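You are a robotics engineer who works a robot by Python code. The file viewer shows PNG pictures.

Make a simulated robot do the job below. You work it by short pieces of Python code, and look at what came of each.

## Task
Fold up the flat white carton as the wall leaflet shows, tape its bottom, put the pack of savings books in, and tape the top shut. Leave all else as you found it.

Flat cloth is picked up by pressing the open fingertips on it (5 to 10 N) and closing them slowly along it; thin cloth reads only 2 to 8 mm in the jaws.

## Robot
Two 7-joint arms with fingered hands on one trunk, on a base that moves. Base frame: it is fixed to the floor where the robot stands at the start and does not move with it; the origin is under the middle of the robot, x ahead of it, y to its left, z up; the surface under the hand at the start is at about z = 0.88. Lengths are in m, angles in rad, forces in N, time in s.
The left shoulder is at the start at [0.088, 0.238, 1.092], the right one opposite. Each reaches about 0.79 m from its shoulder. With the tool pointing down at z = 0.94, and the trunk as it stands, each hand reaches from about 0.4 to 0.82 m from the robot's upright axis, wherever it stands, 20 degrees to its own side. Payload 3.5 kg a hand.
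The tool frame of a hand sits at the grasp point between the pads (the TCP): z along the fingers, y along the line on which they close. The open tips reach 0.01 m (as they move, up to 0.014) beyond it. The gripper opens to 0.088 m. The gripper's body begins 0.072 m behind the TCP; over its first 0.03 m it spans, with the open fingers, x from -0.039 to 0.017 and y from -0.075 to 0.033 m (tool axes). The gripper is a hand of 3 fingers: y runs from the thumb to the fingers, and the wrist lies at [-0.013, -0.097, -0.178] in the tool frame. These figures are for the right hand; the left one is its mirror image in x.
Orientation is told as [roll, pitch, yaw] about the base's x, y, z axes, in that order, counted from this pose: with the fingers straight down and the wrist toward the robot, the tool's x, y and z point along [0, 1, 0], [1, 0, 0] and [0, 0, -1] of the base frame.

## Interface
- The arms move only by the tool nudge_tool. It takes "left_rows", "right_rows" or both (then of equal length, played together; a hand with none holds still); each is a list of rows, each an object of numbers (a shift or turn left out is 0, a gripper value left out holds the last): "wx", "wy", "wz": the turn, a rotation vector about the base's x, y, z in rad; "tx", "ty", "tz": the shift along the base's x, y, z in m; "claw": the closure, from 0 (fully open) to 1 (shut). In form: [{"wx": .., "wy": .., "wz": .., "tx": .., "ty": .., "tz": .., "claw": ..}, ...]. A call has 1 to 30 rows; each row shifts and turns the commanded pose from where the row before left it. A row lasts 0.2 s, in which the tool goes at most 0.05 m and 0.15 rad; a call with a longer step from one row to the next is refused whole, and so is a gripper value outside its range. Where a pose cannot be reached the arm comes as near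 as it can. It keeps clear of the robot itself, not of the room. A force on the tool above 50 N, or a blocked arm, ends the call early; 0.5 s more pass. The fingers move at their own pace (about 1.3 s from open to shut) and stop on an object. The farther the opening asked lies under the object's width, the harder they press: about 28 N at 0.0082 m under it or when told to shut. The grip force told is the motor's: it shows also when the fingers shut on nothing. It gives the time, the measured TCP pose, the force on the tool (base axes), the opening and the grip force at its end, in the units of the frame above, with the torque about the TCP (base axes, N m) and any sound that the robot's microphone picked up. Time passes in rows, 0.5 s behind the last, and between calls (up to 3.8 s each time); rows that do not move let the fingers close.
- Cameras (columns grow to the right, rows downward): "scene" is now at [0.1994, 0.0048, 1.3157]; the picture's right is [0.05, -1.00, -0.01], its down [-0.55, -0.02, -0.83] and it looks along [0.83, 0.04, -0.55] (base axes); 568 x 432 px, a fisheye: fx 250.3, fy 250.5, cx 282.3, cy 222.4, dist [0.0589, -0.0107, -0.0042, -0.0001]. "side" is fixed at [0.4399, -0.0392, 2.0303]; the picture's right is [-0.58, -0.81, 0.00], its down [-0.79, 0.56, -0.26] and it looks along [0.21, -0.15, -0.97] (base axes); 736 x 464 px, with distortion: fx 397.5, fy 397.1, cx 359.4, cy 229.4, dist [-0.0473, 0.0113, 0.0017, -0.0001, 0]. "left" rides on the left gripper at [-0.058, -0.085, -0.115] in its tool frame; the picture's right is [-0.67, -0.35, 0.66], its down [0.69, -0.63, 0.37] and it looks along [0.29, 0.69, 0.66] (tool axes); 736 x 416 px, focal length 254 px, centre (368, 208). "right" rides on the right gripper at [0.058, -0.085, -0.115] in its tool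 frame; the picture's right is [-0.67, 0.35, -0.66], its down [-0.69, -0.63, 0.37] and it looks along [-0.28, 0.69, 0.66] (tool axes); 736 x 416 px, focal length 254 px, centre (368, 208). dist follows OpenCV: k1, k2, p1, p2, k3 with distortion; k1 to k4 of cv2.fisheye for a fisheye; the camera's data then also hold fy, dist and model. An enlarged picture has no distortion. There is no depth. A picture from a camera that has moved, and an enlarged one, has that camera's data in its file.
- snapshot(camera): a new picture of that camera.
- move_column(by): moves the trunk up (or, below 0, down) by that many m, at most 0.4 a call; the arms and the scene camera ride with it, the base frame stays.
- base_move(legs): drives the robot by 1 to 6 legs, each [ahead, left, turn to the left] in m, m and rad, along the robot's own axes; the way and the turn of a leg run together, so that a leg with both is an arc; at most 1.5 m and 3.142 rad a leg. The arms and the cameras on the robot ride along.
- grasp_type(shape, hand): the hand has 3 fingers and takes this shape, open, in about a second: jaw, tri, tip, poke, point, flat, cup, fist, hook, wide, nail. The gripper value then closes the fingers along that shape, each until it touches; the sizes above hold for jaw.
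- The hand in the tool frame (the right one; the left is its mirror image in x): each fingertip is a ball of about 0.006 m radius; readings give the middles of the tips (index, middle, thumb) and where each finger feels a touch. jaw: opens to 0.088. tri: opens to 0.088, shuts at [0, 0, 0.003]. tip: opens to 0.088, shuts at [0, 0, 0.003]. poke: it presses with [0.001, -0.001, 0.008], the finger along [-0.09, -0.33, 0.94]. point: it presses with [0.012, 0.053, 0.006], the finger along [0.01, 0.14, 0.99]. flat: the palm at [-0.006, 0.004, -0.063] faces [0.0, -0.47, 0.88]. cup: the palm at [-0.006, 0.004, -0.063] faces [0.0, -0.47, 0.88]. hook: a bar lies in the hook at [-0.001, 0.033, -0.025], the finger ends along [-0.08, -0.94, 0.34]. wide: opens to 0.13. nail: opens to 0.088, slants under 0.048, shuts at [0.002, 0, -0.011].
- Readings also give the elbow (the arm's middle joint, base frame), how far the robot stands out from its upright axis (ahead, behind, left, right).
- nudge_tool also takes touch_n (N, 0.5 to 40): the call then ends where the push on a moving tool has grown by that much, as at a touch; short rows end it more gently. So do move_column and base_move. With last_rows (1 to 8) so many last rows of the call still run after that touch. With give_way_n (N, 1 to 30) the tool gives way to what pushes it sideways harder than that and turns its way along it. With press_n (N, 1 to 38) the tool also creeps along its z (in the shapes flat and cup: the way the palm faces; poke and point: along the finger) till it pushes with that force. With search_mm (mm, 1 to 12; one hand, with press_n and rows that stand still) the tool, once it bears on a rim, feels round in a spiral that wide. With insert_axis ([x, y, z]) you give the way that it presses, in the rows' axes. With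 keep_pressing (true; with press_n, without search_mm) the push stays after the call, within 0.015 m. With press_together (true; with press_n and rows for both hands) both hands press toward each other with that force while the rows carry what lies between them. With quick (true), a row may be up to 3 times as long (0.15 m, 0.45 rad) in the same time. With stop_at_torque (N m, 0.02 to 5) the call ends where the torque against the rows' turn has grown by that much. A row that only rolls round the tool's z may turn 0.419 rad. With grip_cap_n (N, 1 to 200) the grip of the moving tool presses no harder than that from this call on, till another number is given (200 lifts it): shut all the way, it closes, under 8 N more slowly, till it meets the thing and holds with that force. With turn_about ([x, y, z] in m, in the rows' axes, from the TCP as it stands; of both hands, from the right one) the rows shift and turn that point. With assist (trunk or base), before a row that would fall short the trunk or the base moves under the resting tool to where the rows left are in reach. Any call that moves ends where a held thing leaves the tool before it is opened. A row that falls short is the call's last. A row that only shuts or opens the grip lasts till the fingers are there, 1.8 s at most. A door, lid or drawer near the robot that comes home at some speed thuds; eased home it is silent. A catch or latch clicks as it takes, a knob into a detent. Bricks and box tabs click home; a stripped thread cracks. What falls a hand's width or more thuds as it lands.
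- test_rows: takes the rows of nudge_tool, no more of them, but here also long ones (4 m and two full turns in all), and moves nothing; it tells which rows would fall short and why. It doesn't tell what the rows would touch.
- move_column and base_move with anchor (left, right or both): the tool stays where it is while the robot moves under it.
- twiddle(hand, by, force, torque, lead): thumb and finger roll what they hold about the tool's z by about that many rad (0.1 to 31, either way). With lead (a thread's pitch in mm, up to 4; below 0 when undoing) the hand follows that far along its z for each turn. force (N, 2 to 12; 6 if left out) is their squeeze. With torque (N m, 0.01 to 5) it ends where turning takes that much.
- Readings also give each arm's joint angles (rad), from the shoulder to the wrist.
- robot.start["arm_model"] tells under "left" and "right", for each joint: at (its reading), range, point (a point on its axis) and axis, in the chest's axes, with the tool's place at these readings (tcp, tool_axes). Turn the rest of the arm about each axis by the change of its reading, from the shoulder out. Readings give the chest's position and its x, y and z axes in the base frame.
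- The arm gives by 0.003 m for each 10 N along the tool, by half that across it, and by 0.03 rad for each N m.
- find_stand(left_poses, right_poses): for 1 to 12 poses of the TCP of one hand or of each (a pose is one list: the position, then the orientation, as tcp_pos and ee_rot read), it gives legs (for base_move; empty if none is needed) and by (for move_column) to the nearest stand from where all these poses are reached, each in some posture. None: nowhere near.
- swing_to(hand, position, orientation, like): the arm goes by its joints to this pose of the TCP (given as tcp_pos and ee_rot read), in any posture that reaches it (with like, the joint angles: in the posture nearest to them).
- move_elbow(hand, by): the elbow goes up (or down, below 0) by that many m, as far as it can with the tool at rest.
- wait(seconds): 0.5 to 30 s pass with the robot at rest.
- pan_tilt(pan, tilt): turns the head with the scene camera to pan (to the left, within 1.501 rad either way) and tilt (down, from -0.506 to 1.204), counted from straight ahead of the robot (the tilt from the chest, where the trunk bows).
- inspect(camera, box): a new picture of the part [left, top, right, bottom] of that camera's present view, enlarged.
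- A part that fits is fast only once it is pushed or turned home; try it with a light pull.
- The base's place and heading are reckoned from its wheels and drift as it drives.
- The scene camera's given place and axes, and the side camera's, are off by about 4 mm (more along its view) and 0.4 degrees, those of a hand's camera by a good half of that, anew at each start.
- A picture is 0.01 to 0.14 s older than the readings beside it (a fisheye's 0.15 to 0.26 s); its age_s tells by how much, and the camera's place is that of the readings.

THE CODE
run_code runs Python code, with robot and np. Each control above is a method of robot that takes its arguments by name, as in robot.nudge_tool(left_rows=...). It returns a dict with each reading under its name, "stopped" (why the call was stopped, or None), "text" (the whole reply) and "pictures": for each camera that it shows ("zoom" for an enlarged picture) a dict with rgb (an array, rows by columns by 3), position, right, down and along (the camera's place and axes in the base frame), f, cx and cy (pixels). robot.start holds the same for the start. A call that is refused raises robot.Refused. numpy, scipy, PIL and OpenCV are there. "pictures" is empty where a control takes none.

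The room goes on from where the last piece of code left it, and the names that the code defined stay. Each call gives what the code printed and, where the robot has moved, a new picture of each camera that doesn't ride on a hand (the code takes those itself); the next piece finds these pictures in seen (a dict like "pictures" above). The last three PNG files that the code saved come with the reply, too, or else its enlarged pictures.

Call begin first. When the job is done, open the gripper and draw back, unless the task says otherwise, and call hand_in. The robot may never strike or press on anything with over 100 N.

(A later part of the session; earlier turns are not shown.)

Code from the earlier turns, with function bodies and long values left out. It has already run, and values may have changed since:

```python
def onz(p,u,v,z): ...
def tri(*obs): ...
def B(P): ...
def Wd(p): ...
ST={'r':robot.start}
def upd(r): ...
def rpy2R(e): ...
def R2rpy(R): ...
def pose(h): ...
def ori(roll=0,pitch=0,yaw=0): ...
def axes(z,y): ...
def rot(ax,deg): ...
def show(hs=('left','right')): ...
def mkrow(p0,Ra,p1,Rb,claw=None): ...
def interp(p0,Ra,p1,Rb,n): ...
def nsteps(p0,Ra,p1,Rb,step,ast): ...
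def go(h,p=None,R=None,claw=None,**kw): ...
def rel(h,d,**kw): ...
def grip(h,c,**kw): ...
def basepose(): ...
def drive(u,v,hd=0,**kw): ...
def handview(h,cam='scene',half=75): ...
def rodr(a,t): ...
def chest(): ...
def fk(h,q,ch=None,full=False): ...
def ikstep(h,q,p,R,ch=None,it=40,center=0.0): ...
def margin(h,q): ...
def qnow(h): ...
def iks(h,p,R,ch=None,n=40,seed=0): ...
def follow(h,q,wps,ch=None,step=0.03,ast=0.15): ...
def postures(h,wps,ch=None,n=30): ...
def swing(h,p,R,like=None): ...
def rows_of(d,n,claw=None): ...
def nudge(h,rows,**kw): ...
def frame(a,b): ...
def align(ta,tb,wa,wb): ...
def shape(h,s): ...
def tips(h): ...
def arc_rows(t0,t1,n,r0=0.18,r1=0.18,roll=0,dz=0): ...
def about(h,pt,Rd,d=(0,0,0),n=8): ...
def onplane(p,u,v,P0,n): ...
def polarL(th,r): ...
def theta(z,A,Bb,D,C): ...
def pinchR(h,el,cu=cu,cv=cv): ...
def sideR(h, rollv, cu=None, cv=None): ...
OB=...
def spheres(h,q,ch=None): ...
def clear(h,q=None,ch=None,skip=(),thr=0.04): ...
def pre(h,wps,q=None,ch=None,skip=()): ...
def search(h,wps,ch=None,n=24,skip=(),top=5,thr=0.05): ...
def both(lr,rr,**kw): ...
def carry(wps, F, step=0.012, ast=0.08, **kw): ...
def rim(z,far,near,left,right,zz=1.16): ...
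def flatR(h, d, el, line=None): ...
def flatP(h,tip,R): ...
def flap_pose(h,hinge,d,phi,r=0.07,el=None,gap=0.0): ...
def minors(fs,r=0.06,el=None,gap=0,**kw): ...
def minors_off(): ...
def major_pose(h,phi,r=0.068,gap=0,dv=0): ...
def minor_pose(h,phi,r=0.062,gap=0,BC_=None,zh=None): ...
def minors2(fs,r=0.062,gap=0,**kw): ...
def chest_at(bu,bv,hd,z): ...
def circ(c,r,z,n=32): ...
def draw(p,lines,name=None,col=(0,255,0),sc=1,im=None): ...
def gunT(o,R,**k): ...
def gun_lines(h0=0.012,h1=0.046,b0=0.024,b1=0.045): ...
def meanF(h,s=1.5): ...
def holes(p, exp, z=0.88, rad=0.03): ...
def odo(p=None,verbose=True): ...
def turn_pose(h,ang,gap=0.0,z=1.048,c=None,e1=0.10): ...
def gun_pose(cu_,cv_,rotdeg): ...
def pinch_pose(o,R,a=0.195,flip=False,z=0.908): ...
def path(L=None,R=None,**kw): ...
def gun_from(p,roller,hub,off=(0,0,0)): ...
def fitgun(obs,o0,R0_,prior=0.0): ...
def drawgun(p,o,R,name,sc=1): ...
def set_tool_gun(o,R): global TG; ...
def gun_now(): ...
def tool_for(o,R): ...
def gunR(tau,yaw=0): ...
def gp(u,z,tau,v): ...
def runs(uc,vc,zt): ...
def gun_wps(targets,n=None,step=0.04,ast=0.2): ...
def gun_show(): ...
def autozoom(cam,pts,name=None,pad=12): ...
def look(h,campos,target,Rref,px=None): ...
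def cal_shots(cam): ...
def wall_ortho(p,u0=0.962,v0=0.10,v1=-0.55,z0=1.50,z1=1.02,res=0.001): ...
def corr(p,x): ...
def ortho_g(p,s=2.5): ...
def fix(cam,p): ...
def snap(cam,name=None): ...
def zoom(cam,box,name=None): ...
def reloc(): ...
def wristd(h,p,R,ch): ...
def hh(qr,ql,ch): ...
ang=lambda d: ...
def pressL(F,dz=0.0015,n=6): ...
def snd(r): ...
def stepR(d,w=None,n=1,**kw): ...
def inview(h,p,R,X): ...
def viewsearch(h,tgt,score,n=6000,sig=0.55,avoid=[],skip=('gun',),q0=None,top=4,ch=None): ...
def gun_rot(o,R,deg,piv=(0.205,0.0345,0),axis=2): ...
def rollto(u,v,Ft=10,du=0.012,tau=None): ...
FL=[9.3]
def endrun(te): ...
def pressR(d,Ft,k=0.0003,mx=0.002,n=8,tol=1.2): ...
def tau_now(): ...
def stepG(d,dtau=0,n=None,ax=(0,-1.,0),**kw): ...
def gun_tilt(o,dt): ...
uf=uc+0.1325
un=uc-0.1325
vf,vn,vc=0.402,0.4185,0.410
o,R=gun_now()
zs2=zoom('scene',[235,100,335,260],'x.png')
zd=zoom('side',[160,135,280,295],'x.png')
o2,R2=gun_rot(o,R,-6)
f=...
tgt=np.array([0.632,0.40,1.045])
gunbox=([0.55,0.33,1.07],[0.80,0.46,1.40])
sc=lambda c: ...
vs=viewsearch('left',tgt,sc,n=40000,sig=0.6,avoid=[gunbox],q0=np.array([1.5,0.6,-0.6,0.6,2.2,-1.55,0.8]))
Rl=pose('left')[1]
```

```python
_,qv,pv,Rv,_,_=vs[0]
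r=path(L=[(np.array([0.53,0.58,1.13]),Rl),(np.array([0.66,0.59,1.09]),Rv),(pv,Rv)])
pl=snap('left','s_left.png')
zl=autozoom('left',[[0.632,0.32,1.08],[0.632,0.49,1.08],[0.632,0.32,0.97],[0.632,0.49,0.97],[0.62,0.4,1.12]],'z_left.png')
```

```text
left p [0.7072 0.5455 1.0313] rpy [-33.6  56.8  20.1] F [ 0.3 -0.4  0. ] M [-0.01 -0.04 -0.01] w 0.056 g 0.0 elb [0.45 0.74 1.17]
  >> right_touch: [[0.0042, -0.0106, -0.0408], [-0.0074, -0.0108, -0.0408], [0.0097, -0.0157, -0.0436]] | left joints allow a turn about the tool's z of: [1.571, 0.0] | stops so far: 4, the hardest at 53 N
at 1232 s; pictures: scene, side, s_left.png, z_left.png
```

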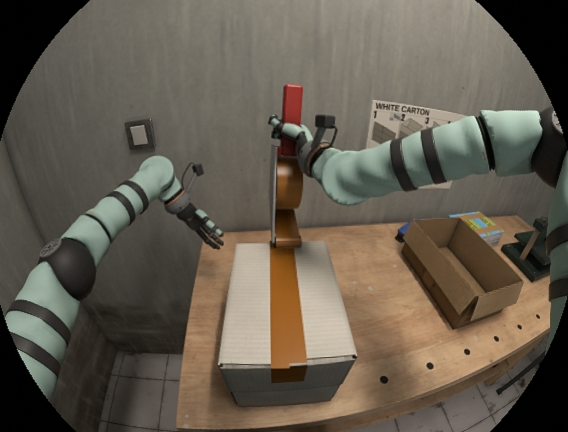

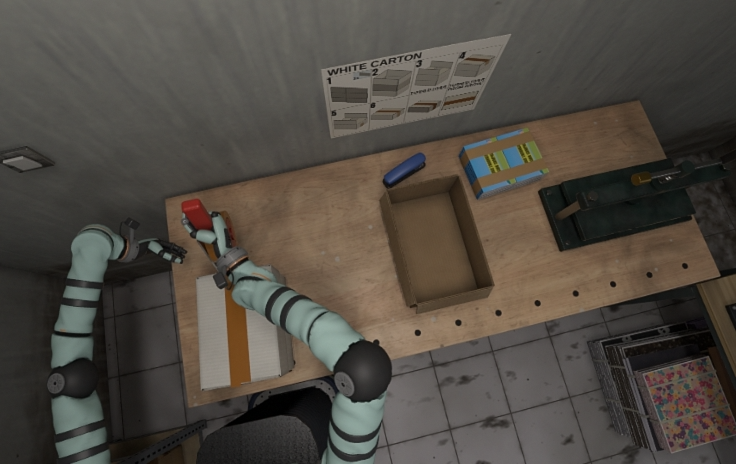

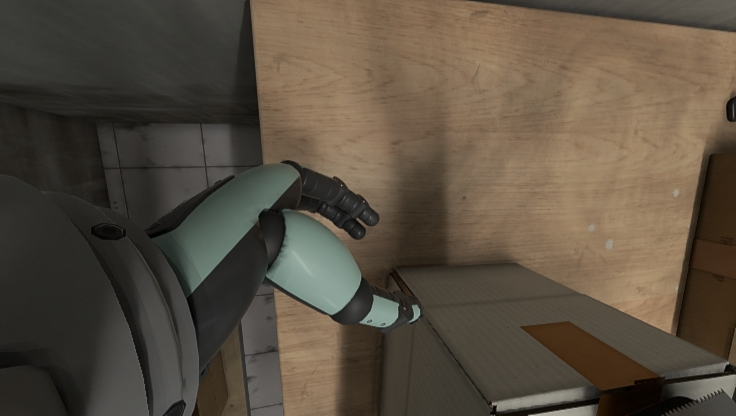

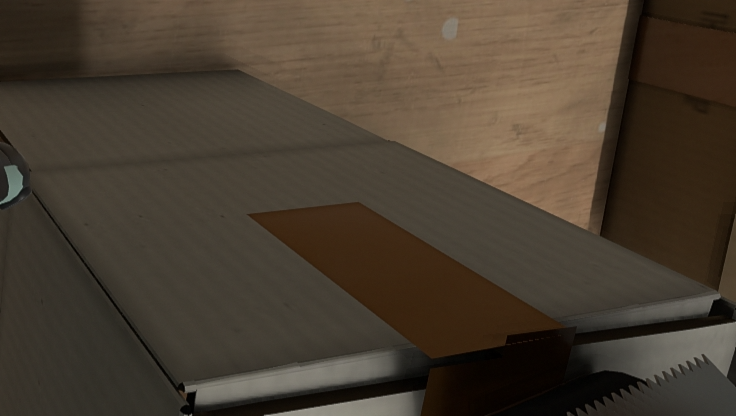

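```python
wl=[(np.array([0.70,0.58,1.09]),Rv),(np.array([0.69,0.60,1.13]),ori(0,0,-45))]
pre('left',wl,skip=('gun',));r=path(L=wl,quiet=True)
def seamv(u): return vn+(vf-vn)*(u-un)/(uf-un)
f=pressR([0,0,-1],10);FL[0]=f[2]
rollto(0.55,seamv(0.55));print(qnow('right').round(2))
r=drive(-0.16,0.43,basepose()[2],anchor='right');print(snd(r));show();gun_show();reloc()
r=upd(robot.pan_tilt(pan=-0.05,tilt=0.3))
```

```text
left err 0.000 margin 0.34 q [ 1.43  0.76 -0.55  1.31  1.89 -1.82  0.5 ] {}
[0.6235 0.3979 1.0809] F [-0.27  0.1   6.44] M [-0.1   0.52 -0.01] L [0.3 0.7 0.7] [] 
[0.6238 0.3975 1.0801] F [0.8  0.59 9.46] M [-0.26  0.58 -0.01] L [0.5 0.3 0.7] [] 
[0.6107 0.3993 1.0793] F [ 0.89 -0.65  8.24] M [-0.25  0.53  0.02] L [-0.2  0.3  0.3] ['heard: rip'] 
[0.5987 0.4025 1.0799] F [ 0.02 -0.4   8.51] M [-0.36  0.61  0.02] L [ 0.5 -0.2 -0.8] ['heard: rip'] 
[0.5877 0.4061 1.0805] F [ 0.31 -0.49  8.61] M [-0.42  0.58  0.06] L [ 0.  -0.3 -0.3] [] 
[0.575  0.4065 1.0798] F [ 0.68  0.05 10.14] M [-0.4   0.68  0.05] L [0.9 0.1 0.5] ['heard: rip'] 
[0.5633 0.4058 1.0787] F [ 0.4  -0.21  9.31] M [-0.35  0.61  0.03] L [ 1.2 -0.4 -0.7] [] 
[0.5502 0.4067 1.0788] F [ 0.43 -0.13  9.71] M [-0.42  0.65  0.11] L [0.8 0.3 0.5] ['heard: rip'] 
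[ 2.52  0.96 -2.26  2.06  2.66  1.09  0.74]
base [-0.1569  0.4304  0.001 ] None
[]
left p [0.4547 0.5693 1.1293] rpy [ -0.3  -0.3 -45.2] F [ 0.   0.2 -0.2] M [-0.01  0.02  0.02] w 0.056 g 0.1 elb [0.18 0.8  1.17]
right p [0.6394 0.4456 1.2854] rpy [ 97.5  -4.1 -25.2] F [1.2 0.3 3.4] M [-0.22  0.5   0.05] w 0.0 g 0.0 elb [0.21 0.23 1.23]
  >> right_touch: [[0.0041, -0.011, -0.0413], [-0.0081, -0.0112, -0.0423], [0.01, -0.0155, -0.0432]] | stops so far: 4, the hardest at 53 N
gun roller [0.5537 0.4068 1.0771] tau -7.8 c [0.055 0.998 0.033]
reloc: too few holes [1, 2]
at 1253 s; pictures: scene, side
```

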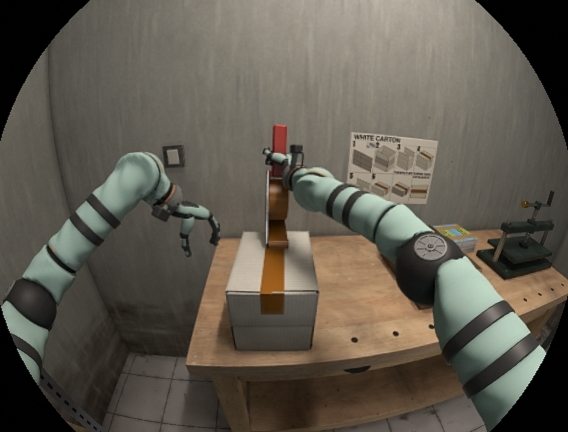

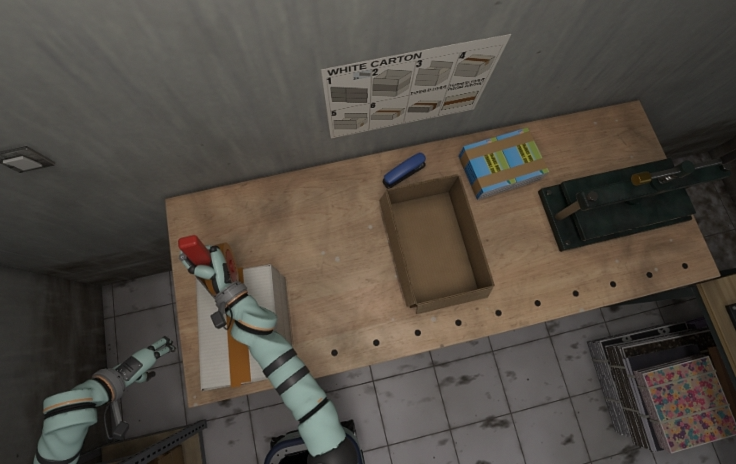

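```python
f=pressR([0,0,-1],10);FL[0]=f[2]
rollto(0.47,seamv(0.47));rollto(0.405,seamv(0.40));print(qnow('right').round(2))
o,R=gun_now()
zs2=zoom('scene',[215,110,335,350],'x.png');drawgun(zs2,o,R,'f_scene.png')
zd=zoom('side',[160,285,280,405],'x.png');drawgun(zd,o,R,'f_side.png');print(o)
```

```text
[0.5544 0.4065 1.0769] F [ 0.14 -0.15  2.94] M [-0.04  0.19 -0.01] L [ 0.3  0.6 -0.4] [] 
[0.5518 0.4066 1.0772] F [0.2  0.06 6.05] M [-0.16  0.43  0.02] L [-0.2  0.3  0. ] [] 
[0.552  0.4063 1.0768] F [0.3  0.64 7.5 ] M [-0.13  0.48 -0.02] L [ 0.3 -0.8 -0.8] [] 
[0.5502 0.4067 1.077 ] F [ 0.74 -0.16  8.01] M [-0.27  0.56  0.01] L [ 0.8 -0.   0. ] [] 
[0.55   0.4043 1.0762] F [0.76 0.55 8.38] M [-0.22  0.61  0.01] L [-0.3 -0.7  0.9] [] 
[0.5499 0.4045 1.0764] F [0.26 0.28 8.37] M [-0.2   0.63 -0.04] L [-0.  -0.7  0.4] [] 
[0.5499 0.4054 1.0744] F [0.37 0.63 8.54] M [-0.23  0.68  0.  ] L [-0.6  0.1  0.5] [] 
[0.5503 0.4053 1.0742] F [0.74 0.46 9.38] M [-0.24  0.74  0.  ] L [0.3 0.  0. ] [] 
[0.5378 0.4059 1.0751] F [ 0.56 -0.01  8.82] M [-0.37  0.7   0.05] L [ 0.5  0.1 -0.4] ['heard: rip'] 
[0.5238 0.407  1.074 ] F [-0.1   0.05  8.95] M [-0.38  0.75  0.04] L [-0.4 -0.2  0.5] ['heard: rip'] 
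[0.5124 0.4085 1.0747] F [ 0.38 -0.27  7.6 ] M [-0.35  0.64  0.08] L [ 0.5  0.5 -0.3] [] 
[0.5005 0.4119 1.0736] F [ 0.67 -0.19  9.5 ] M [-0.46  0.76  0.1 ] L [-0.7 -0.1 -0.8] ['heard: rip'] 
[0.4882 0.4135 1.074 ] F [0.48 0.09 8.89] M [-0.33  0.72  0.01] L [ 0.4 -0.3  0.6] [] 
[0.4744 0.4112 1.0745] F [0.49 0.22 9.17] M [-0.42  0.75  0.06] L [0.5 0.  0.2] ['heard: rip'] 
[0.4703 0.4117 1.0741] F [0.54 0.33 9.51] M [-0.35  0.77  0.01] L [-0.2 -0.4 -0.8] [] 
[0.4577 0.4123 1.0722] F [0.78 0.21 9.82] M [-0.47  0.81  0.06] L [-0.8 -0.8  0.5] ['heard: rip'] 
[0.4475 0.4159 1.0738] F [ 0.62 -0.05  9.04] M [-0.41  0.7   0.07] L [ 1.3 -0.5  0.5] [] 
[0.433  0.415  1.0733] F [0.62 0.06 8.57] M [-0.28  0.74  0.03] L [-0.3 -0.1 -0.2] ['heard: rip'] 
[0.4216 0.4149 1.0723] F [0.48 0.15 9.74] M [-0.42  0.71  0.09] L [ 1.6  0.5 -0.4] ['heard: rip'] 
[0.4089 0.4194 1.0717] F [ 0.42 -0.08  8.31] M [-0.33  0.73  0.05] L [-0.1 -0.3 -0.1] [] 
[0.4065 0.415  1.0718] F [0.87 0.54 9.85] M [-0.39  0.75  0.01] L [-0.3 -0.4  0.4] [] 
[ 2.31  0.74 -2.14  1.6   2.73  0.84  0.83]
[0.4065 0.415  1.0718]
at 1279 s; pictures: scene, side, f_scene.png, x.png, f_side.png
```

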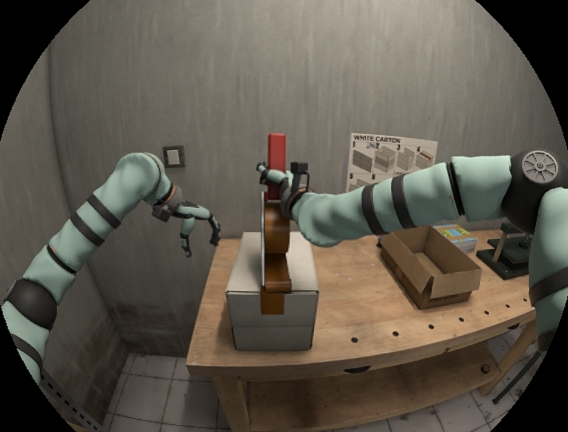

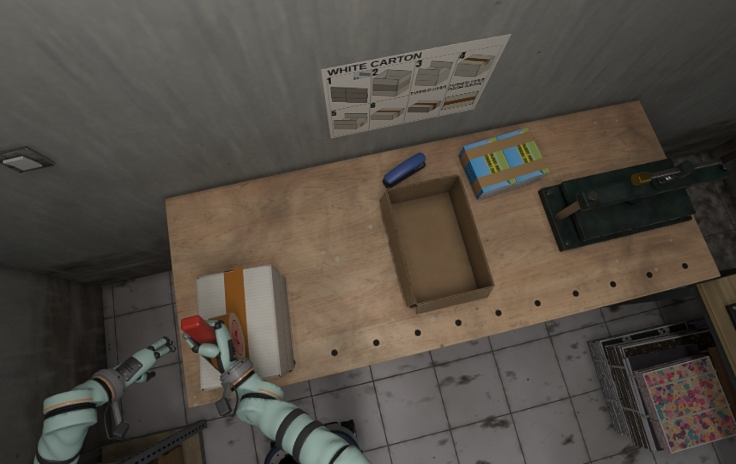

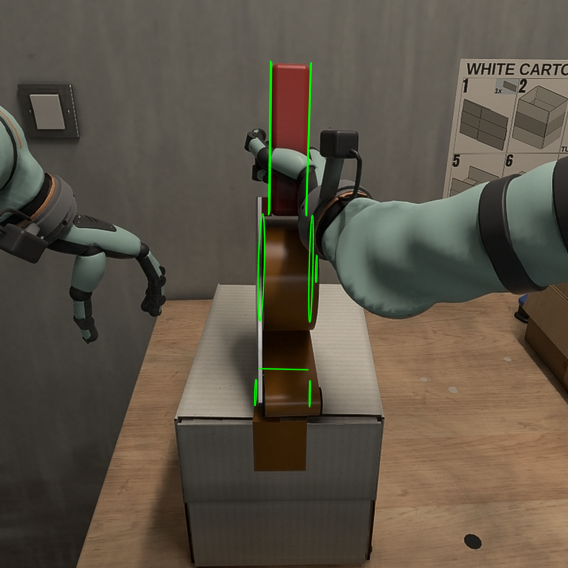

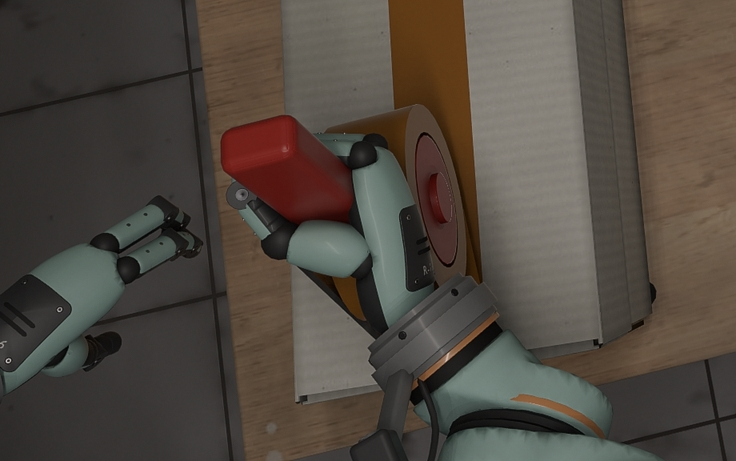

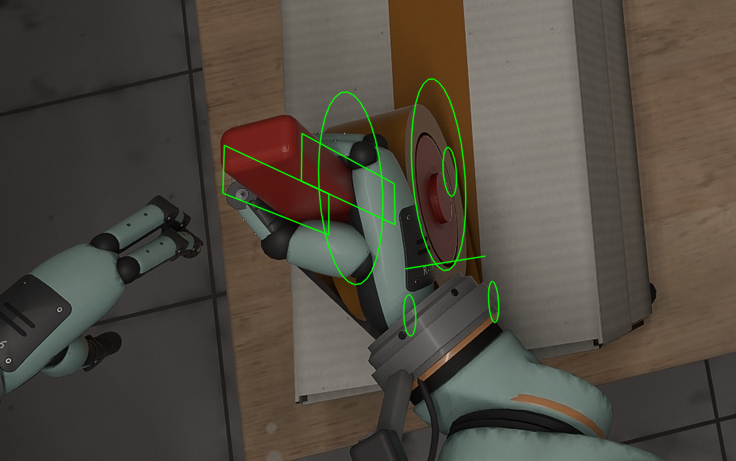

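```python
obs=[(zd,'hub',(440,198)),(zd,'hend',(258,140)),(zs2,'roller_top',(322,402)),(zs2,'roller_bot',(264,402)),(zs2,'hend',(291,67)),(zs2,'plate_lead',(260,198))]
o3,R3=fitgun(obs,o,R);print(o3,R3.round(3));drawgun(zd,o3,R3,'f_side.png');drawgun(zs2,o3,R3,'f_scene.png')
for k,uv in {'tapeL':(253,421),'tapeR':(307,421)}.items(): print(k,B(onz(zs2,*uv,1.072)).round(4))
```

```text
resid mm [1.6 1.6 1.  3.5 2.  2. ]
[0.375  0.4062 1.0841] [[ 0.309  0.935 -0.173]
 [-0.022  0.189  0.982]
 [ 0.951 -0.3    0.079]]
tapeL [0.3683 0.4415 1.072 ]
tapeR [0.3663 0.3943 1.072 ]
at 1279 s; pictures: f_side.png, f_scene.png
```

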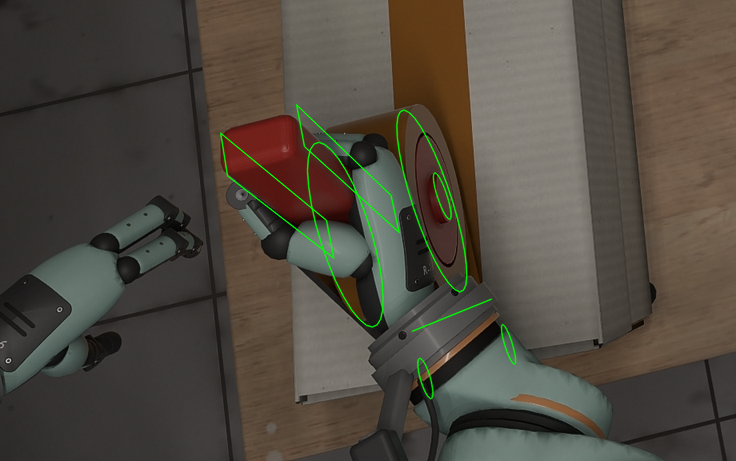

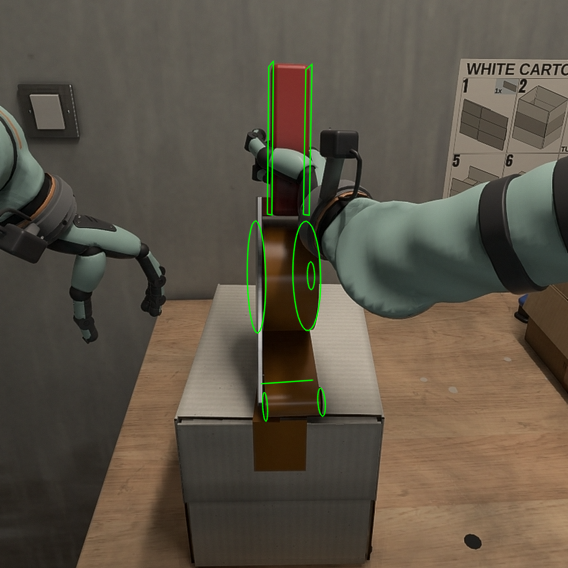

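```python
set_tool_gun(np.array([0.376,0.406,1.085]),gunR(-18,1))
for i in range(4):
    f=stepG([0,0,0.002])
    if f[2]<1: break
f=stepG([0,0.011,0.001])
for i in range(5):
    f=stepG([-0.002,0,0],10)
    if np.linalg.norm(f)>4: f=stepG([0,0,0.002])
print(qnow('right').round(2))
Rh=ori(0,0,-45);ph=np.array([0.50,vc+0.04,1.11])
pre('left',[(ph+[0,0.05,0.01],Rh),(ph,Rh),(ph-[0,0,0.03],Rh)],skip=('gun','white'))
w=[gun_tilt([0.352,0.418,1.07],38),gun_tilt([0.355,0.418,1.015],38),gun_tilt([0.355,0.418,1.015],5)]
pre('right',w,skip=('gun','white'));path(R=w,test=True,step=0.05,ast=0.15)
```

```text
gun in tool [-0.1756 -0.099  -0.117 ] 
 [[ 0.915 -0.398 -0.071]
 [ 0.33   0.837 -0.437]
 [ 0.233  0.376  0.897]]
[0.3756 0.4078 1.0855] tau -18 F [-0.4 -0.4  5.8] M [-0.17  0.65  0.01] L [0.6 0.1 0. ] [] 
[0.3774 0.4085 1.0864] tau -17 F [-0.5  0.2  4.6] M [-0.15  0.41  0.  ] L [-0.3  0.1  0.3] [] 
[0.3778 0.4094 1.0874] tau -17 F [-0.3 -0.2  3.2] M [0.02 0.25 0.02] L [-1.  -0.2  0.4] [] 
[0.3798 0.4079 1.0889] tau -17 F [-0.4  0.1  1.5] M [ 0.18 -0.09 -0.02] L [ 0.6 -0.5  0.2] [] 
[0.3802 0.4206 1.0901] tau -17 F [-0.2  0.1  0.2] M [ 0.16 -0.08 -0.02] L [ 0.8 -0.1 -0.8] [] 
[0.3782 0.4197 1.0898] tau -7 F [-0.4 -0.3  0.2] M [ 0.17 -0.04  0.01] L [ 0.7 -0.4  0.1] [] 
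[0.3743 0.4201 1.0896] tau 3 F [-0.   0.8  0. ] M [ 0.16  0.03 -0.01] L [-0.4 -0.2 -0.3] [] 
[0.3738 0.4198 1.0891] tau 13 F [-0.2  0.1  0.2] M [0.14 0.09 0.  ] L [-0.2  0.1 -1. ] [] 
[0.3709 0.4196 1.0896] tau 23 F [-0.4 -0.   0.3] M [ 0.16  0.16 -0.03] L [1.5 0.2 0.3] [] 
[0.3704 0.42   1.0895] tau 33 F [-0.3 -0.  -0.1] M [0.16 0.23 0.01] L [ 0.4 -0.1 -0.6] [] 
[ 2.23  0.77 -2.09  2.08  1.62  2.08 -0.16]
left err 0.000 margin 0.85 q [ 1.59  0.46 -0.75  0.93  1.7  -1.53  0.36] {}
right err 0.000 margin 0.42 q [ 1.7   0.78 -1.78  2.08  1.28  1.9  -0.37] {}
every row is in reach
right fingertips at the last pose, as now bent (base frame): [[0.394, 0.307, 1.2], [0.404, 0.304, 1.193], [0.4, 0.315, 1.236]]
at 1295 s; pictures: scene, side
```

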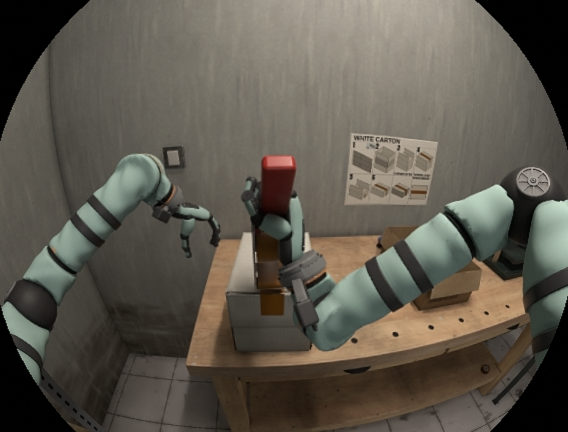

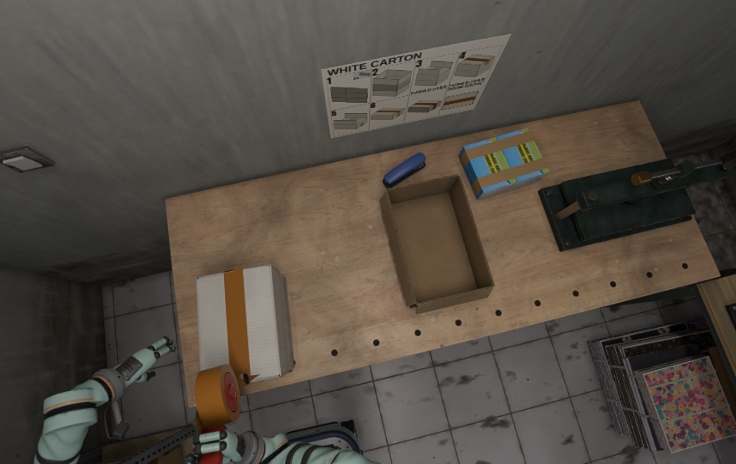

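```python
r=path(L=[(ph+[0,0.05,0.01],Rh),(ph,Rh)],quiet=True)
r=go('left',ph-[0,0,0.035],step=0.004,touch_n=6,quiet=True)
pressL(18,n=8)
f=stepG([-0.012,0,0],10)
f=stepG([-0.008,0,-0.004],14)
f=stepG([-0.002,0,-0.016],13)
for i in range(14):
    if -f[0]>5: break
    f=stepG([0.002 if -f[0]<1.5 else 0.001,0,0])
```

```text
STOPPED stopped in row 10 (left hand): the force on the tool changed by as much as was asked; the commanded pose now lies on the row's line, as far along as the tool got
left F [ 1.3 -0.3 17.4] [0.499  0.4494 1.0835]
[0.3585 0.4199 1.089 ] tau 43 F [-0.1 -0.1  0.2] M [0.19 0.28 0.  ] L [-0.1 -0.4 16.4] [] 
[0.3513 0.4188 1.0867] tau 57 F [-0.3 -0.   0.1] M [0.18 0.38 0.03] L [ 1.   0.7 17.7] [] 
[0.349  0.4199 1.0703] tau 70 F [-0.3 -0.  -0.2] M [ 0.17  0.36 -0.01] L [ 2.  -0.4 16.8] [] 
[0.3514 0.4196 1.0698] tau 70 F [-0.2  0.2  0.2] M [ 0.17  0.4  -0.03] L [ 1.2  0.2 16.5] [] 
[0.3534 0.4194 1.0704] tau 70 F [-0.1 -0.5 -0. ] M [0.24 0.4  0.01] L [ 1.4 -0.1 16.6] [] 
[0.3556 0.4185 1.071 ] tau 70 F [0.2 0.  0. ] M [0.18 0.38 0.  ] L [ 0.5  0.3 16.3] [] 
[0.3556 0.4199 1.0704] tau 70 F [-0.2  0.2  0.1] M [0.22 0.41 0.  ] L [ 1.5 -0.7 17.6] [] 
[0.3588 0.4207 1.0705] tau 70 F [-0.3  0.   0.2] M [ 0.18  0.41 -0.02] L [ 1.9 -0.1 16.4] [] 
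[0.3597 0.4185 1.0688] tau 70 F [-2.2  0.8  1.5] M [ 0.16  0.41 -0.05] L [ 2.4 -1.3 17.4] [] 
[0.3598 0.4185 1.069 ] tau 70 F [-3.7  0.6  1.9] M [ 0.17  0.47 -0.04] L [ 1.1  0.5 16. ] [] 
[0.3616 0.4191 1.07  ] tau 70 F [-5.1  0.1  3. ] M [ 0.07  0.47 -0.18] L [-1.1  1.1 14.2] []
at 1325 s; pictures: scene, side
```

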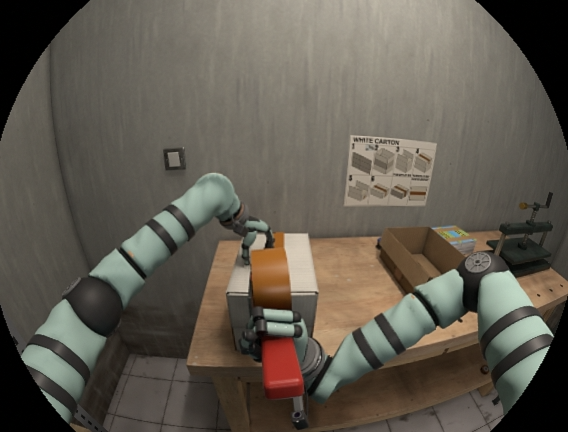

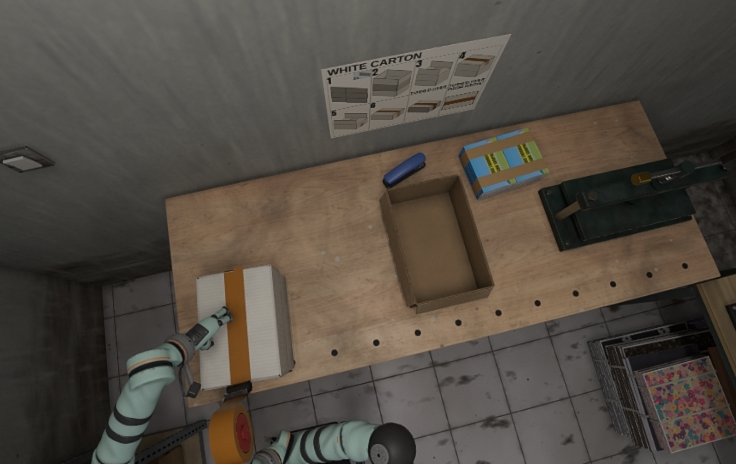

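```python
def follow_down(zend,Ft=5.8,n=26):
    global f
    for i in range(n):
        F=np.array([f[0],0,f[2]]);m=np.linalg.norm(F)
        nrm=F/m if (m>2 and f[2]>1.2) else np.array([-1.,0,0])
        t=np.array([-nrm[2],0,nrm[0]])
        s=0.002 if f[2]>1.2 else 0.005
        k=0.00025 if f[2]>1.2 else 0.0006
        f=stepG(t*s-nrm*np.clip((Ft-m)*k,-0.0015,0.002))
        if gun_now()[0][2]<zend or np.linalg.norm(f)>16 or ST['r']['stopped']: break
follow_down(1.012)
def cut(n=10):
    global f
    f=stepG([-0.003,0,0])
    for i in range(n):
        f=stepG([float(np.clip((2.0+f[0])*0.0008,-0.003,0.001)),0,0],-5 if tau_now()>50 else -3)
        if any('snap' in s for s in snd(ST['r'])): print('cut');return True
        if np.linalg.norm(f)>9: break
    return False
cut(12)
```

```text
[0.3611 0.4199 1.0694] tau 70 F [-4.8 -0.   3.3] M [ 0.04  0.38 -0.2 ] L [ 0.5 -0.1 16.2] [] 
[0.3592 0.4199 1.0685] tau 70 F [-4.6  0.5  3.1] M [ 0.06  0.27 -0.14] L [-0.5 -1.  15.8] [] 
[0.3602 0.4189 1.0678] tau 70 F [-4.3  0.3  3.4] M [-0.01  0.17 -0.14] L [-0.8 -0.1 14.5] [] 
[0.3578 0.4174 1.0659] tau 71 F [-2.4  0.6  2.9] M [ 0.05  0.1  -0.09] L [ 0.5  0.6 16.8] [] 
[0.3573 0.4184 1.0641] tau 71 F [-2.8  0.2  3.6] M [-0.02  0.03 -0.13] L [ 0.7  1.  15.7] [] 
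[0.356  0.4189 1.0637] tau 71 F [-3.5  0.1  3.1] M [ 0.06  0.19 -0.14] L [ 1.4  0.9 16.5] [] 
[0.3558 0.4199 1.059 ] tau 70 F [-0.4 -0.1  0.5] M [0.2  0.38 0.01] L [ 0.7  0.5 17.3] ['heard: rip'] 
[0.3553 0.419  1.0531] tau 70 F [-1.5  0.6 -0.1] M [ 0.2   0.59 -0.05] L [ 1.2  0.9 16.3] [] 
[0.356  0.4178 1.0465] tau 70 F [-3.2  0.1  0.1] M [ 0.18  0.67 -0.11] L [ 1.3 -0.1 17. ] [] 
[0.3569 0.4183 1.0425] tau 70 F [-3.5  0.3  0.6] M [ 0.18  0.74 -0.19] L [ 0.4 -0.5 15.8] [] 
[0.358  0.4193 1.0366] tau 69 F [-4.5  0.3  0.5] M [ 0.17  0.83 -0.22] L [-1.3  0.8 15.3] ['heard: rip'] 
[0.3588 0.4185 1.0325] tau 69 F [-4.9 -0.1  0.3] M [ 0.16  0.91 -0.26] L [ 0.5  0.  16.6] ['heard: rip'] 
[0.3615 0.4183 1.028 ] tau 69 F [-5.2  0.1  0.6] M [ 0.19  0.9  -0.25] L [ 0.6  0.6 15.1] [] 
[0.3601 0.4182 1.0225] tau 69 F [-5.2  0.4  0.4] M [ 0.16  0.91 -0.21] L [ 1.3 -0.5 16.8] [] 
[0.3605 0.4184 1.0163] tau 69 F [-5.4  0.2  0.5] M [ 0.17  0.92 -0.2 ] L [ 2.   0.4 17.3] [] 
[0.3595 0.4188 1.0103] tau 69 F [-5.1  0.1  0.1] M [ 0.19  0.98 -0.24] L [-0.2  0.1 16.2] [] 
[0.3596 0.4188 1.0122] tau 70 F [-2.9  0.   0. ] M [ 0.18  0.77 -0.16] L [ 0.6  0.2 17.2] [] 
[0.3584 0.4191 1.0115] tau 65 F [-1.9  0.4 -0.1] M [ 0.19  0.65 -0.09] L [-0.6  0.4 17.9] [] 
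[0.3587 0.4188 1.0138] tau 60 F [-2.3  0.3  0.2] M [ 0.2   0.64 -0.09] L [ 1.2 -0.  17. ] [] 
[0.3594 0.4187 1.0134] tau 55 F [-1.9 -0.1  0.2] M [ 0.19  0.66 -0.1 ] L [ 0.5  0.2 16.3] [] 
[0.3599 0.4199 1.013 ] tau 50 F [-1.8  0.   0.2] M [ 0.2   0.65 -0.12] L [-1.2 -0.3 15.8] [] 
[0.3587 0.4199 1.0128] tau 47 F [-1.8  0.3 -0.1] M [ 0.23  0.67 -0.12] L [ 0.2  1.3 17.3] [] 
[0.3598 0.4183 1.013 ] tau 44 F [-2.6  0.4  0.3] M [ 0.23  0.67 -0.14] L [ 1.1  0.5 16.9] ['heard: snap'] 
cut
at 1356 s; pictures: scene, side
```

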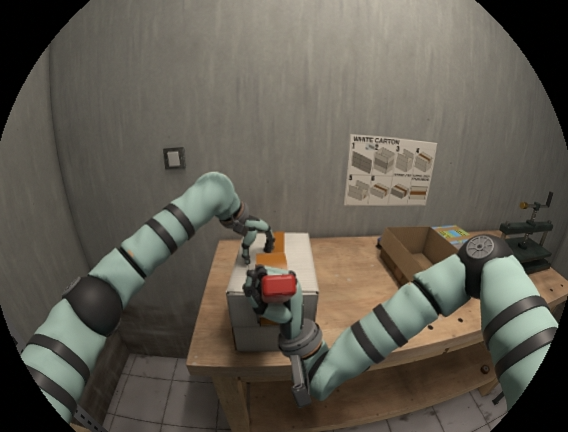

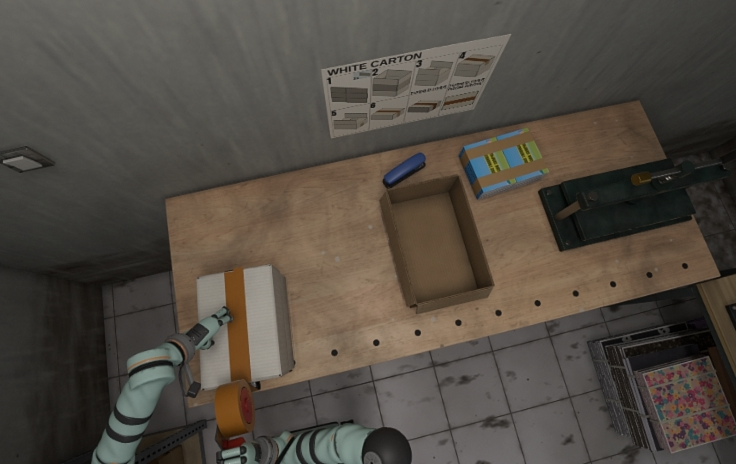

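```python
f=stepG([-0.012,0,0],2)
f=stepG([-0.012,0,0.01],-10)
r=rel('left',[0,0,0.035],step=0.006,quiet=True)
w=gun_wps([([0.34,0.33,1.06],gunR(20)),([0.42,0.20,1.08],gunR(0))])
pre('right',w,skip=('gun',));r=path(R=w);print(snd(r))
zs=zoom('scene',[205,215,345,360],'f_scene.png')
import linecache
ks=[k for k in linecache.cache if 'piece' in k or k.startswith('<')];print(len(ks),ks[:5],ks[-3:])
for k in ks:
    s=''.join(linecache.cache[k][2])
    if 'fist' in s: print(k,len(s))
```

```text
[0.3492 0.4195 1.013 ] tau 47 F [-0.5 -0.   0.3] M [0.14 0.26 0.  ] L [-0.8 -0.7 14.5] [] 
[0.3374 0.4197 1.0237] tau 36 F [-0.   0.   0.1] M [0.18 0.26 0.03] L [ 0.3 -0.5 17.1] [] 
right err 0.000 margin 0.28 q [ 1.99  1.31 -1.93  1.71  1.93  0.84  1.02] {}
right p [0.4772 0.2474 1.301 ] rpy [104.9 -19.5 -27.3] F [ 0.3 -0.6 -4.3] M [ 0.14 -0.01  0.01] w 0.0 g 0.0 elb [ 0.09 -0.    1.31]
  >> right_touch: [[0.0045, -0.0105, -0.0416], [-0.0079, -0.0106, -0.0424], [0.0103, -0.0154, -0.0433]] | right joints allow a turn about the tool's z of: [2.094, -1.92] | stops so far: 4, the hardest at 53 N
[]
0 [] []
at 1365 s; pictures: scene, side, f_scene.png
```

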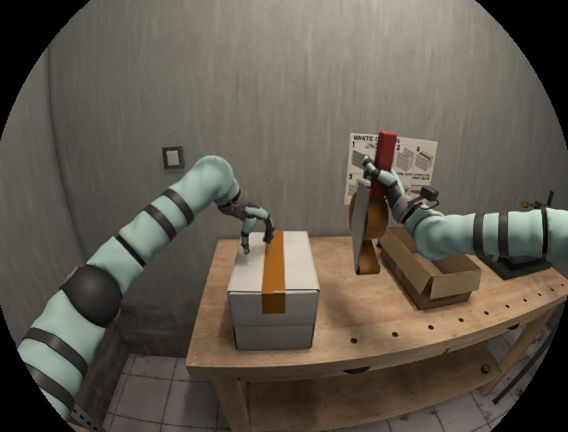

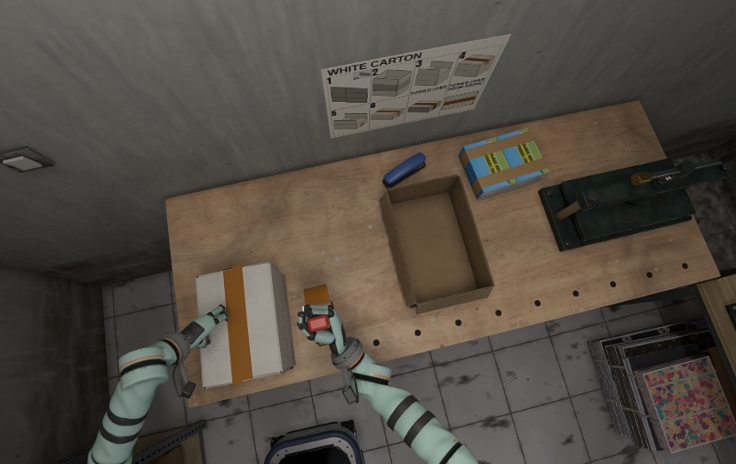

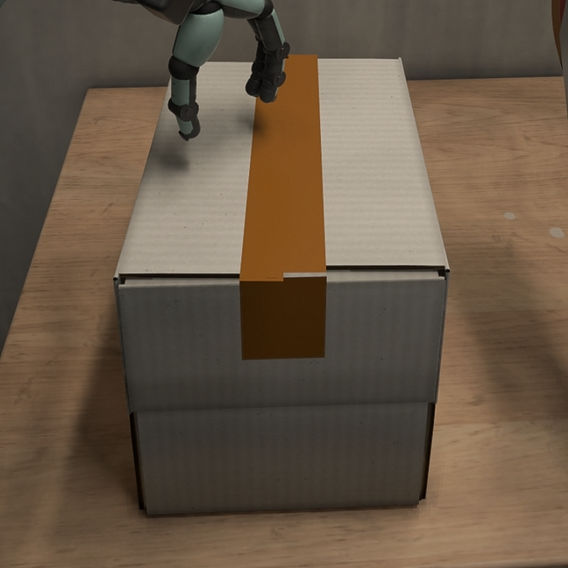

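```python
print(gunR.__code__.co_filename, stepG.__code__.co_filename)
fn=gunR.__code__.co_filename
import re
pat=re.sub(r'\d+','{}',fn);n0=int(re.findall(r'\d+',fn)[-1]);print(pat,n0)
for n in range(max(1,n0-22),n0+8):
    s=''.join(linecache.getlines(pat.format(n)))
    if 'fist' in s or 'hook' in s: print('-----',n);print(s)
```

```text
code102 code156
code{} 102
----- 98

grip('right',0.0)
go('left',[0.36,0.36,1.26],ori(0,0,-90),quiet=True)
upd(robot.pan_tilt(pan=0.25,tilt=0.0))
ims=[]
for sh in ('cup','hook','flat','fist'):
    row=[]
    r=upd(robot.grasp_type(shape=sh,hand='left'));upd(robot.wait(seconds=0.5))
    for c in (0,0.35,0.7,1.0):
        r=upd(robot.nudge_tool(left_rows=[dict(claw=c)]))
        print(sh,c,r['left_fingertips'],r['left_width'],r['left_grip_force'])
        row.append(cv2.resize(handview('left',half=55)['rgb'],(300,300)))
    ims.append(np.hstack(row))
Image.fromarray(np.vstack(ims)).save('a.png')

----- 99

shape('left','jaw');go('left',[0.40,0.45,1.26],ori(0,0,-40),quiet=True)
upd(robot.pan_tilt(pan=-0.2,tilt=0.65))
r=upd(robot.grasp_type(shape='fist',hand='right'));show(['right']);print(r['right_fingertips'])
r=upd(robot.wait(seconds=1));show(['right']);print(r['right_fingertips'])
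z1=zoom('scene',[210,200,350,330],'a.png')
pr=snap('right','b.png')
at 1365 s; pictures: none, as the robot has not moved
```

```python
Rpark=np.array([[-1.,0,0],[0,1,0],[0,0,-1]]).T
opark=np.array([0.41,0.19,0.9085])-Rpark@[0.105,0.06,0];print(opark)
OB.pop('gun',None)
for st in [(-0.157,0.43,0),(-0.12,0.30,0),(-0.15,0.24,0)]:
    ch=chest_at(st[0],st[1],np.radians(st[2]),1.15);print(st)
    res=search('right',[tool_for(opark+[0,0,0.12],Rpark),tool_for(opark,Rpark)],ch,top=3)
w=gun_wps([(opark+[0,0,0.14],Rpark),(opark,Rpark)])
pre('right',w);path(R=w,test=True,step=0.06,ast=0.25);print(chest()[0],[np.degrees(R2rpy(w[-1][1])).round(0),w[-1][0]])
```

```text
[0.515  0.13   0.9085]
(-0.157, 0.43, 0)
right err 0.000 m 0.74 [ 1.63  1.26 -1.82  1.38 -0.69  1.75  0.69] elb [ 0.12 -0.02  1.21] -> [ 1.37  1.08 -1.77  1.19 -0.72  1.68  0.54] {'brown': (0.032, 0), 'bench': (0.012, 5)}
right err 0.000 m 0.67 [ 0.9   1.   -0.48  1.36 -1.63  2.19  0.99] elb [ 0.1  -0.02  1.05] -> [ 0.83  0.91 -0.66  1.17 -1.64  2.07  0.77] {'brown': (0.032, 0), 'bench': (0.012, 5)}
right err 0.000 m 0.20 [ 1.75  1.23 -2.02  1.37 -2.66 -1.74 -1.47] elb [ 0.13 -0.01  1.23] -> [ 1.55  1.02 -2.13  1.18 -2.6  -1.66 -1.75] {'brown': (0.032, 0), 'bench': (0.012, 5)}
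(-0.12, 0.3, 0)
right err 0.000 m 0.81 [ 1.38  1.15 -1.33  1.7  -0.81  1.33  1.26] elb [ 0.17 -0.15  1.16] -> [ 1.2   1.   -1.4   1.53 -0.87  1.27  1.08] {'brown': (0.032, 0), 'bench': (0.012, 5)}
right err 0.000 m 0.83 [ 0.9   0.85 -0.54  1.68 -1.52  1.77  1.5 ] elb [ 0.16 -0.12  1.02] -> [ 0.78  0.78 -0.68  1.52 -1.58  1.68  1.25] {'brown': (0.032, 0), 'bench': (0.012, 5)}
right err 0.000 m 0.61 [ 1.81  1.13 -1.95  1.7  -0.36  1.23  0.93] elb [ 0.19 -0.12  1.24] -> [ 1.5   0.98 -1.88  1.53 -0.43  1.17  0.81] {'brown': (0.032, 0), 'bench': (0.012, 5)}
(-0.15, 0.24, 0)
right err 0.000 m 0.98 [ 1.06  0.73 -0.68  1.53 -1.51  1.67  1.53] elb [ 0.16 -0.14  1.04] -> [ 0.94  0.64 -0.8   1.35 -1.54  1.6   1.29] {'brown': (0.032, 0), 'bench': (0.012, 5)}
right err 0.000 m 0.58 [ 1.86  0.92 -1.98  1.54 -0.24  1.21  0.94] elb [ 0.19 -0.12  1.24] -> [ 1.56  0.78 -1.9   1.36 -0.34  1.16  0.84] {'brown': (0.032, 0), 'bench': (0.012, 5)}
right err 0.000 m 0.35 [ 1.97  0.86 -2.18  1.54 -2.52 -1.23 -1.67] elb [ 0.19 -0.1   1.26] -> [ 1.73  0.69 -2.22  1.36 -2.48 -1.2  -1.89] {'brown': (0.032, 0), 'bench': (0.012, 5)}
right err 0.000 margin 0.50 q [ 1.32  1.04 -1.73  1.12 -0.76  1.71  0.53] {'brown': (0.032, 0), 'bench': (0.012, 5)}
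every row is in reach
right fingertips at the last pose, as now bent (base frame): [[0.341, 0.035, 0.891], [0.353, 0.034, 0.891], [0.325, 0.068, 0.882]]
[-0.1456  0.4289  1.1613] [array([  5., -26., 112.]), array([0.2944, 0.187 , 0.8593])]
at 1365 s; pictures: scene, side
```

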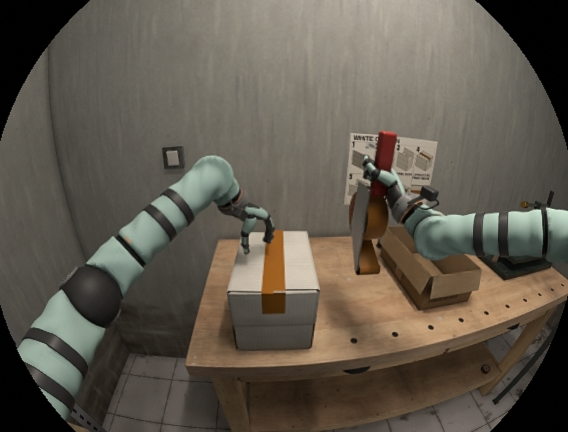

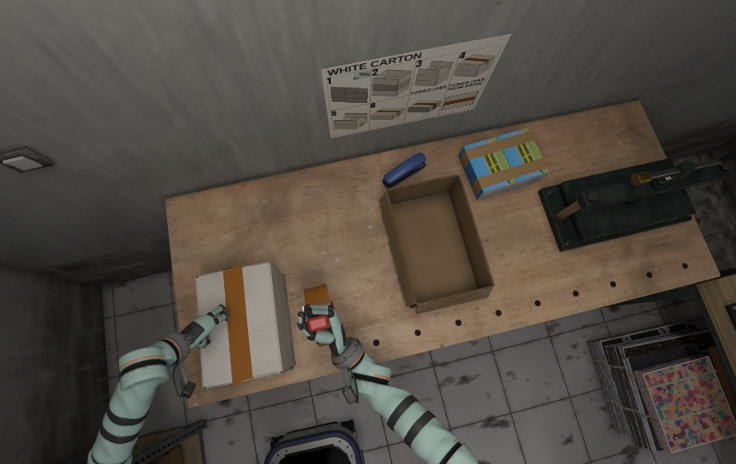

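```python
r=go('left',[0.47,0.55,1.18],ori(0,0,-45),quiet=True)
r=drive(-0.12,0.31,0,anchor='right')
w=gun_wps([(opark+[0,0,0.10],Rpark)],step=0.02,ast=0.1);pre('right',w)
r=path(R=w,step=0.02,ast=0.08);print(qnow('right').round(2))
r=upd(robot.pan_tilt(pan=-0.2,tilt=0.55));reloc()
o,R=gun_now();pts=np.vstack(gunT(o,R))
zs2=autozoom('scene',pts,'x.png',pad=20);drawgun(zs2,o,R,'f_scene.png')
zd=autozoom('side',pts,'x.png',pad=14);drawgun(zd,o,R,'f_side.png');print(o)
```

```text
base [-0.1212  0.3093 -0.001 ] None
right err 0.000 margin 0.52 q [ 1.75  1.08 -2.01  1.64 -0.34  1.25  0.83] {}
right p [0.2935 0.1863 0.9608] rpy [  4.7 -25.9 111.4] F [ 0.6  0.  -3.5] M [-0.01  0.42 -0.01] w 0.0 g 0.1 elb [ 0.19 -0.08  1.26]
  >> right_touch: [[0.0042, -0.0108, -0.0402], [-0.0075, -0.0112, -0.0407], [0.0107, -0.016, -0.0425]] | right joints allow a turn about the tool's z of: [3.665, -6.283] | stops so far: 4, the hardest at 53 N
[ 1.89  1.04 -2.21  1.66 -0.18  1.25  0.7 ]
reloc [1, 3, 4, 5] shift at work place [ 0.0003 -0.0007] deg -0.18 max res 1.4 mm
[0.5146 0.1294 1.0094]
at 1381 s; pictures: scene, side, f_scene.png, x.png, f_side.png
```

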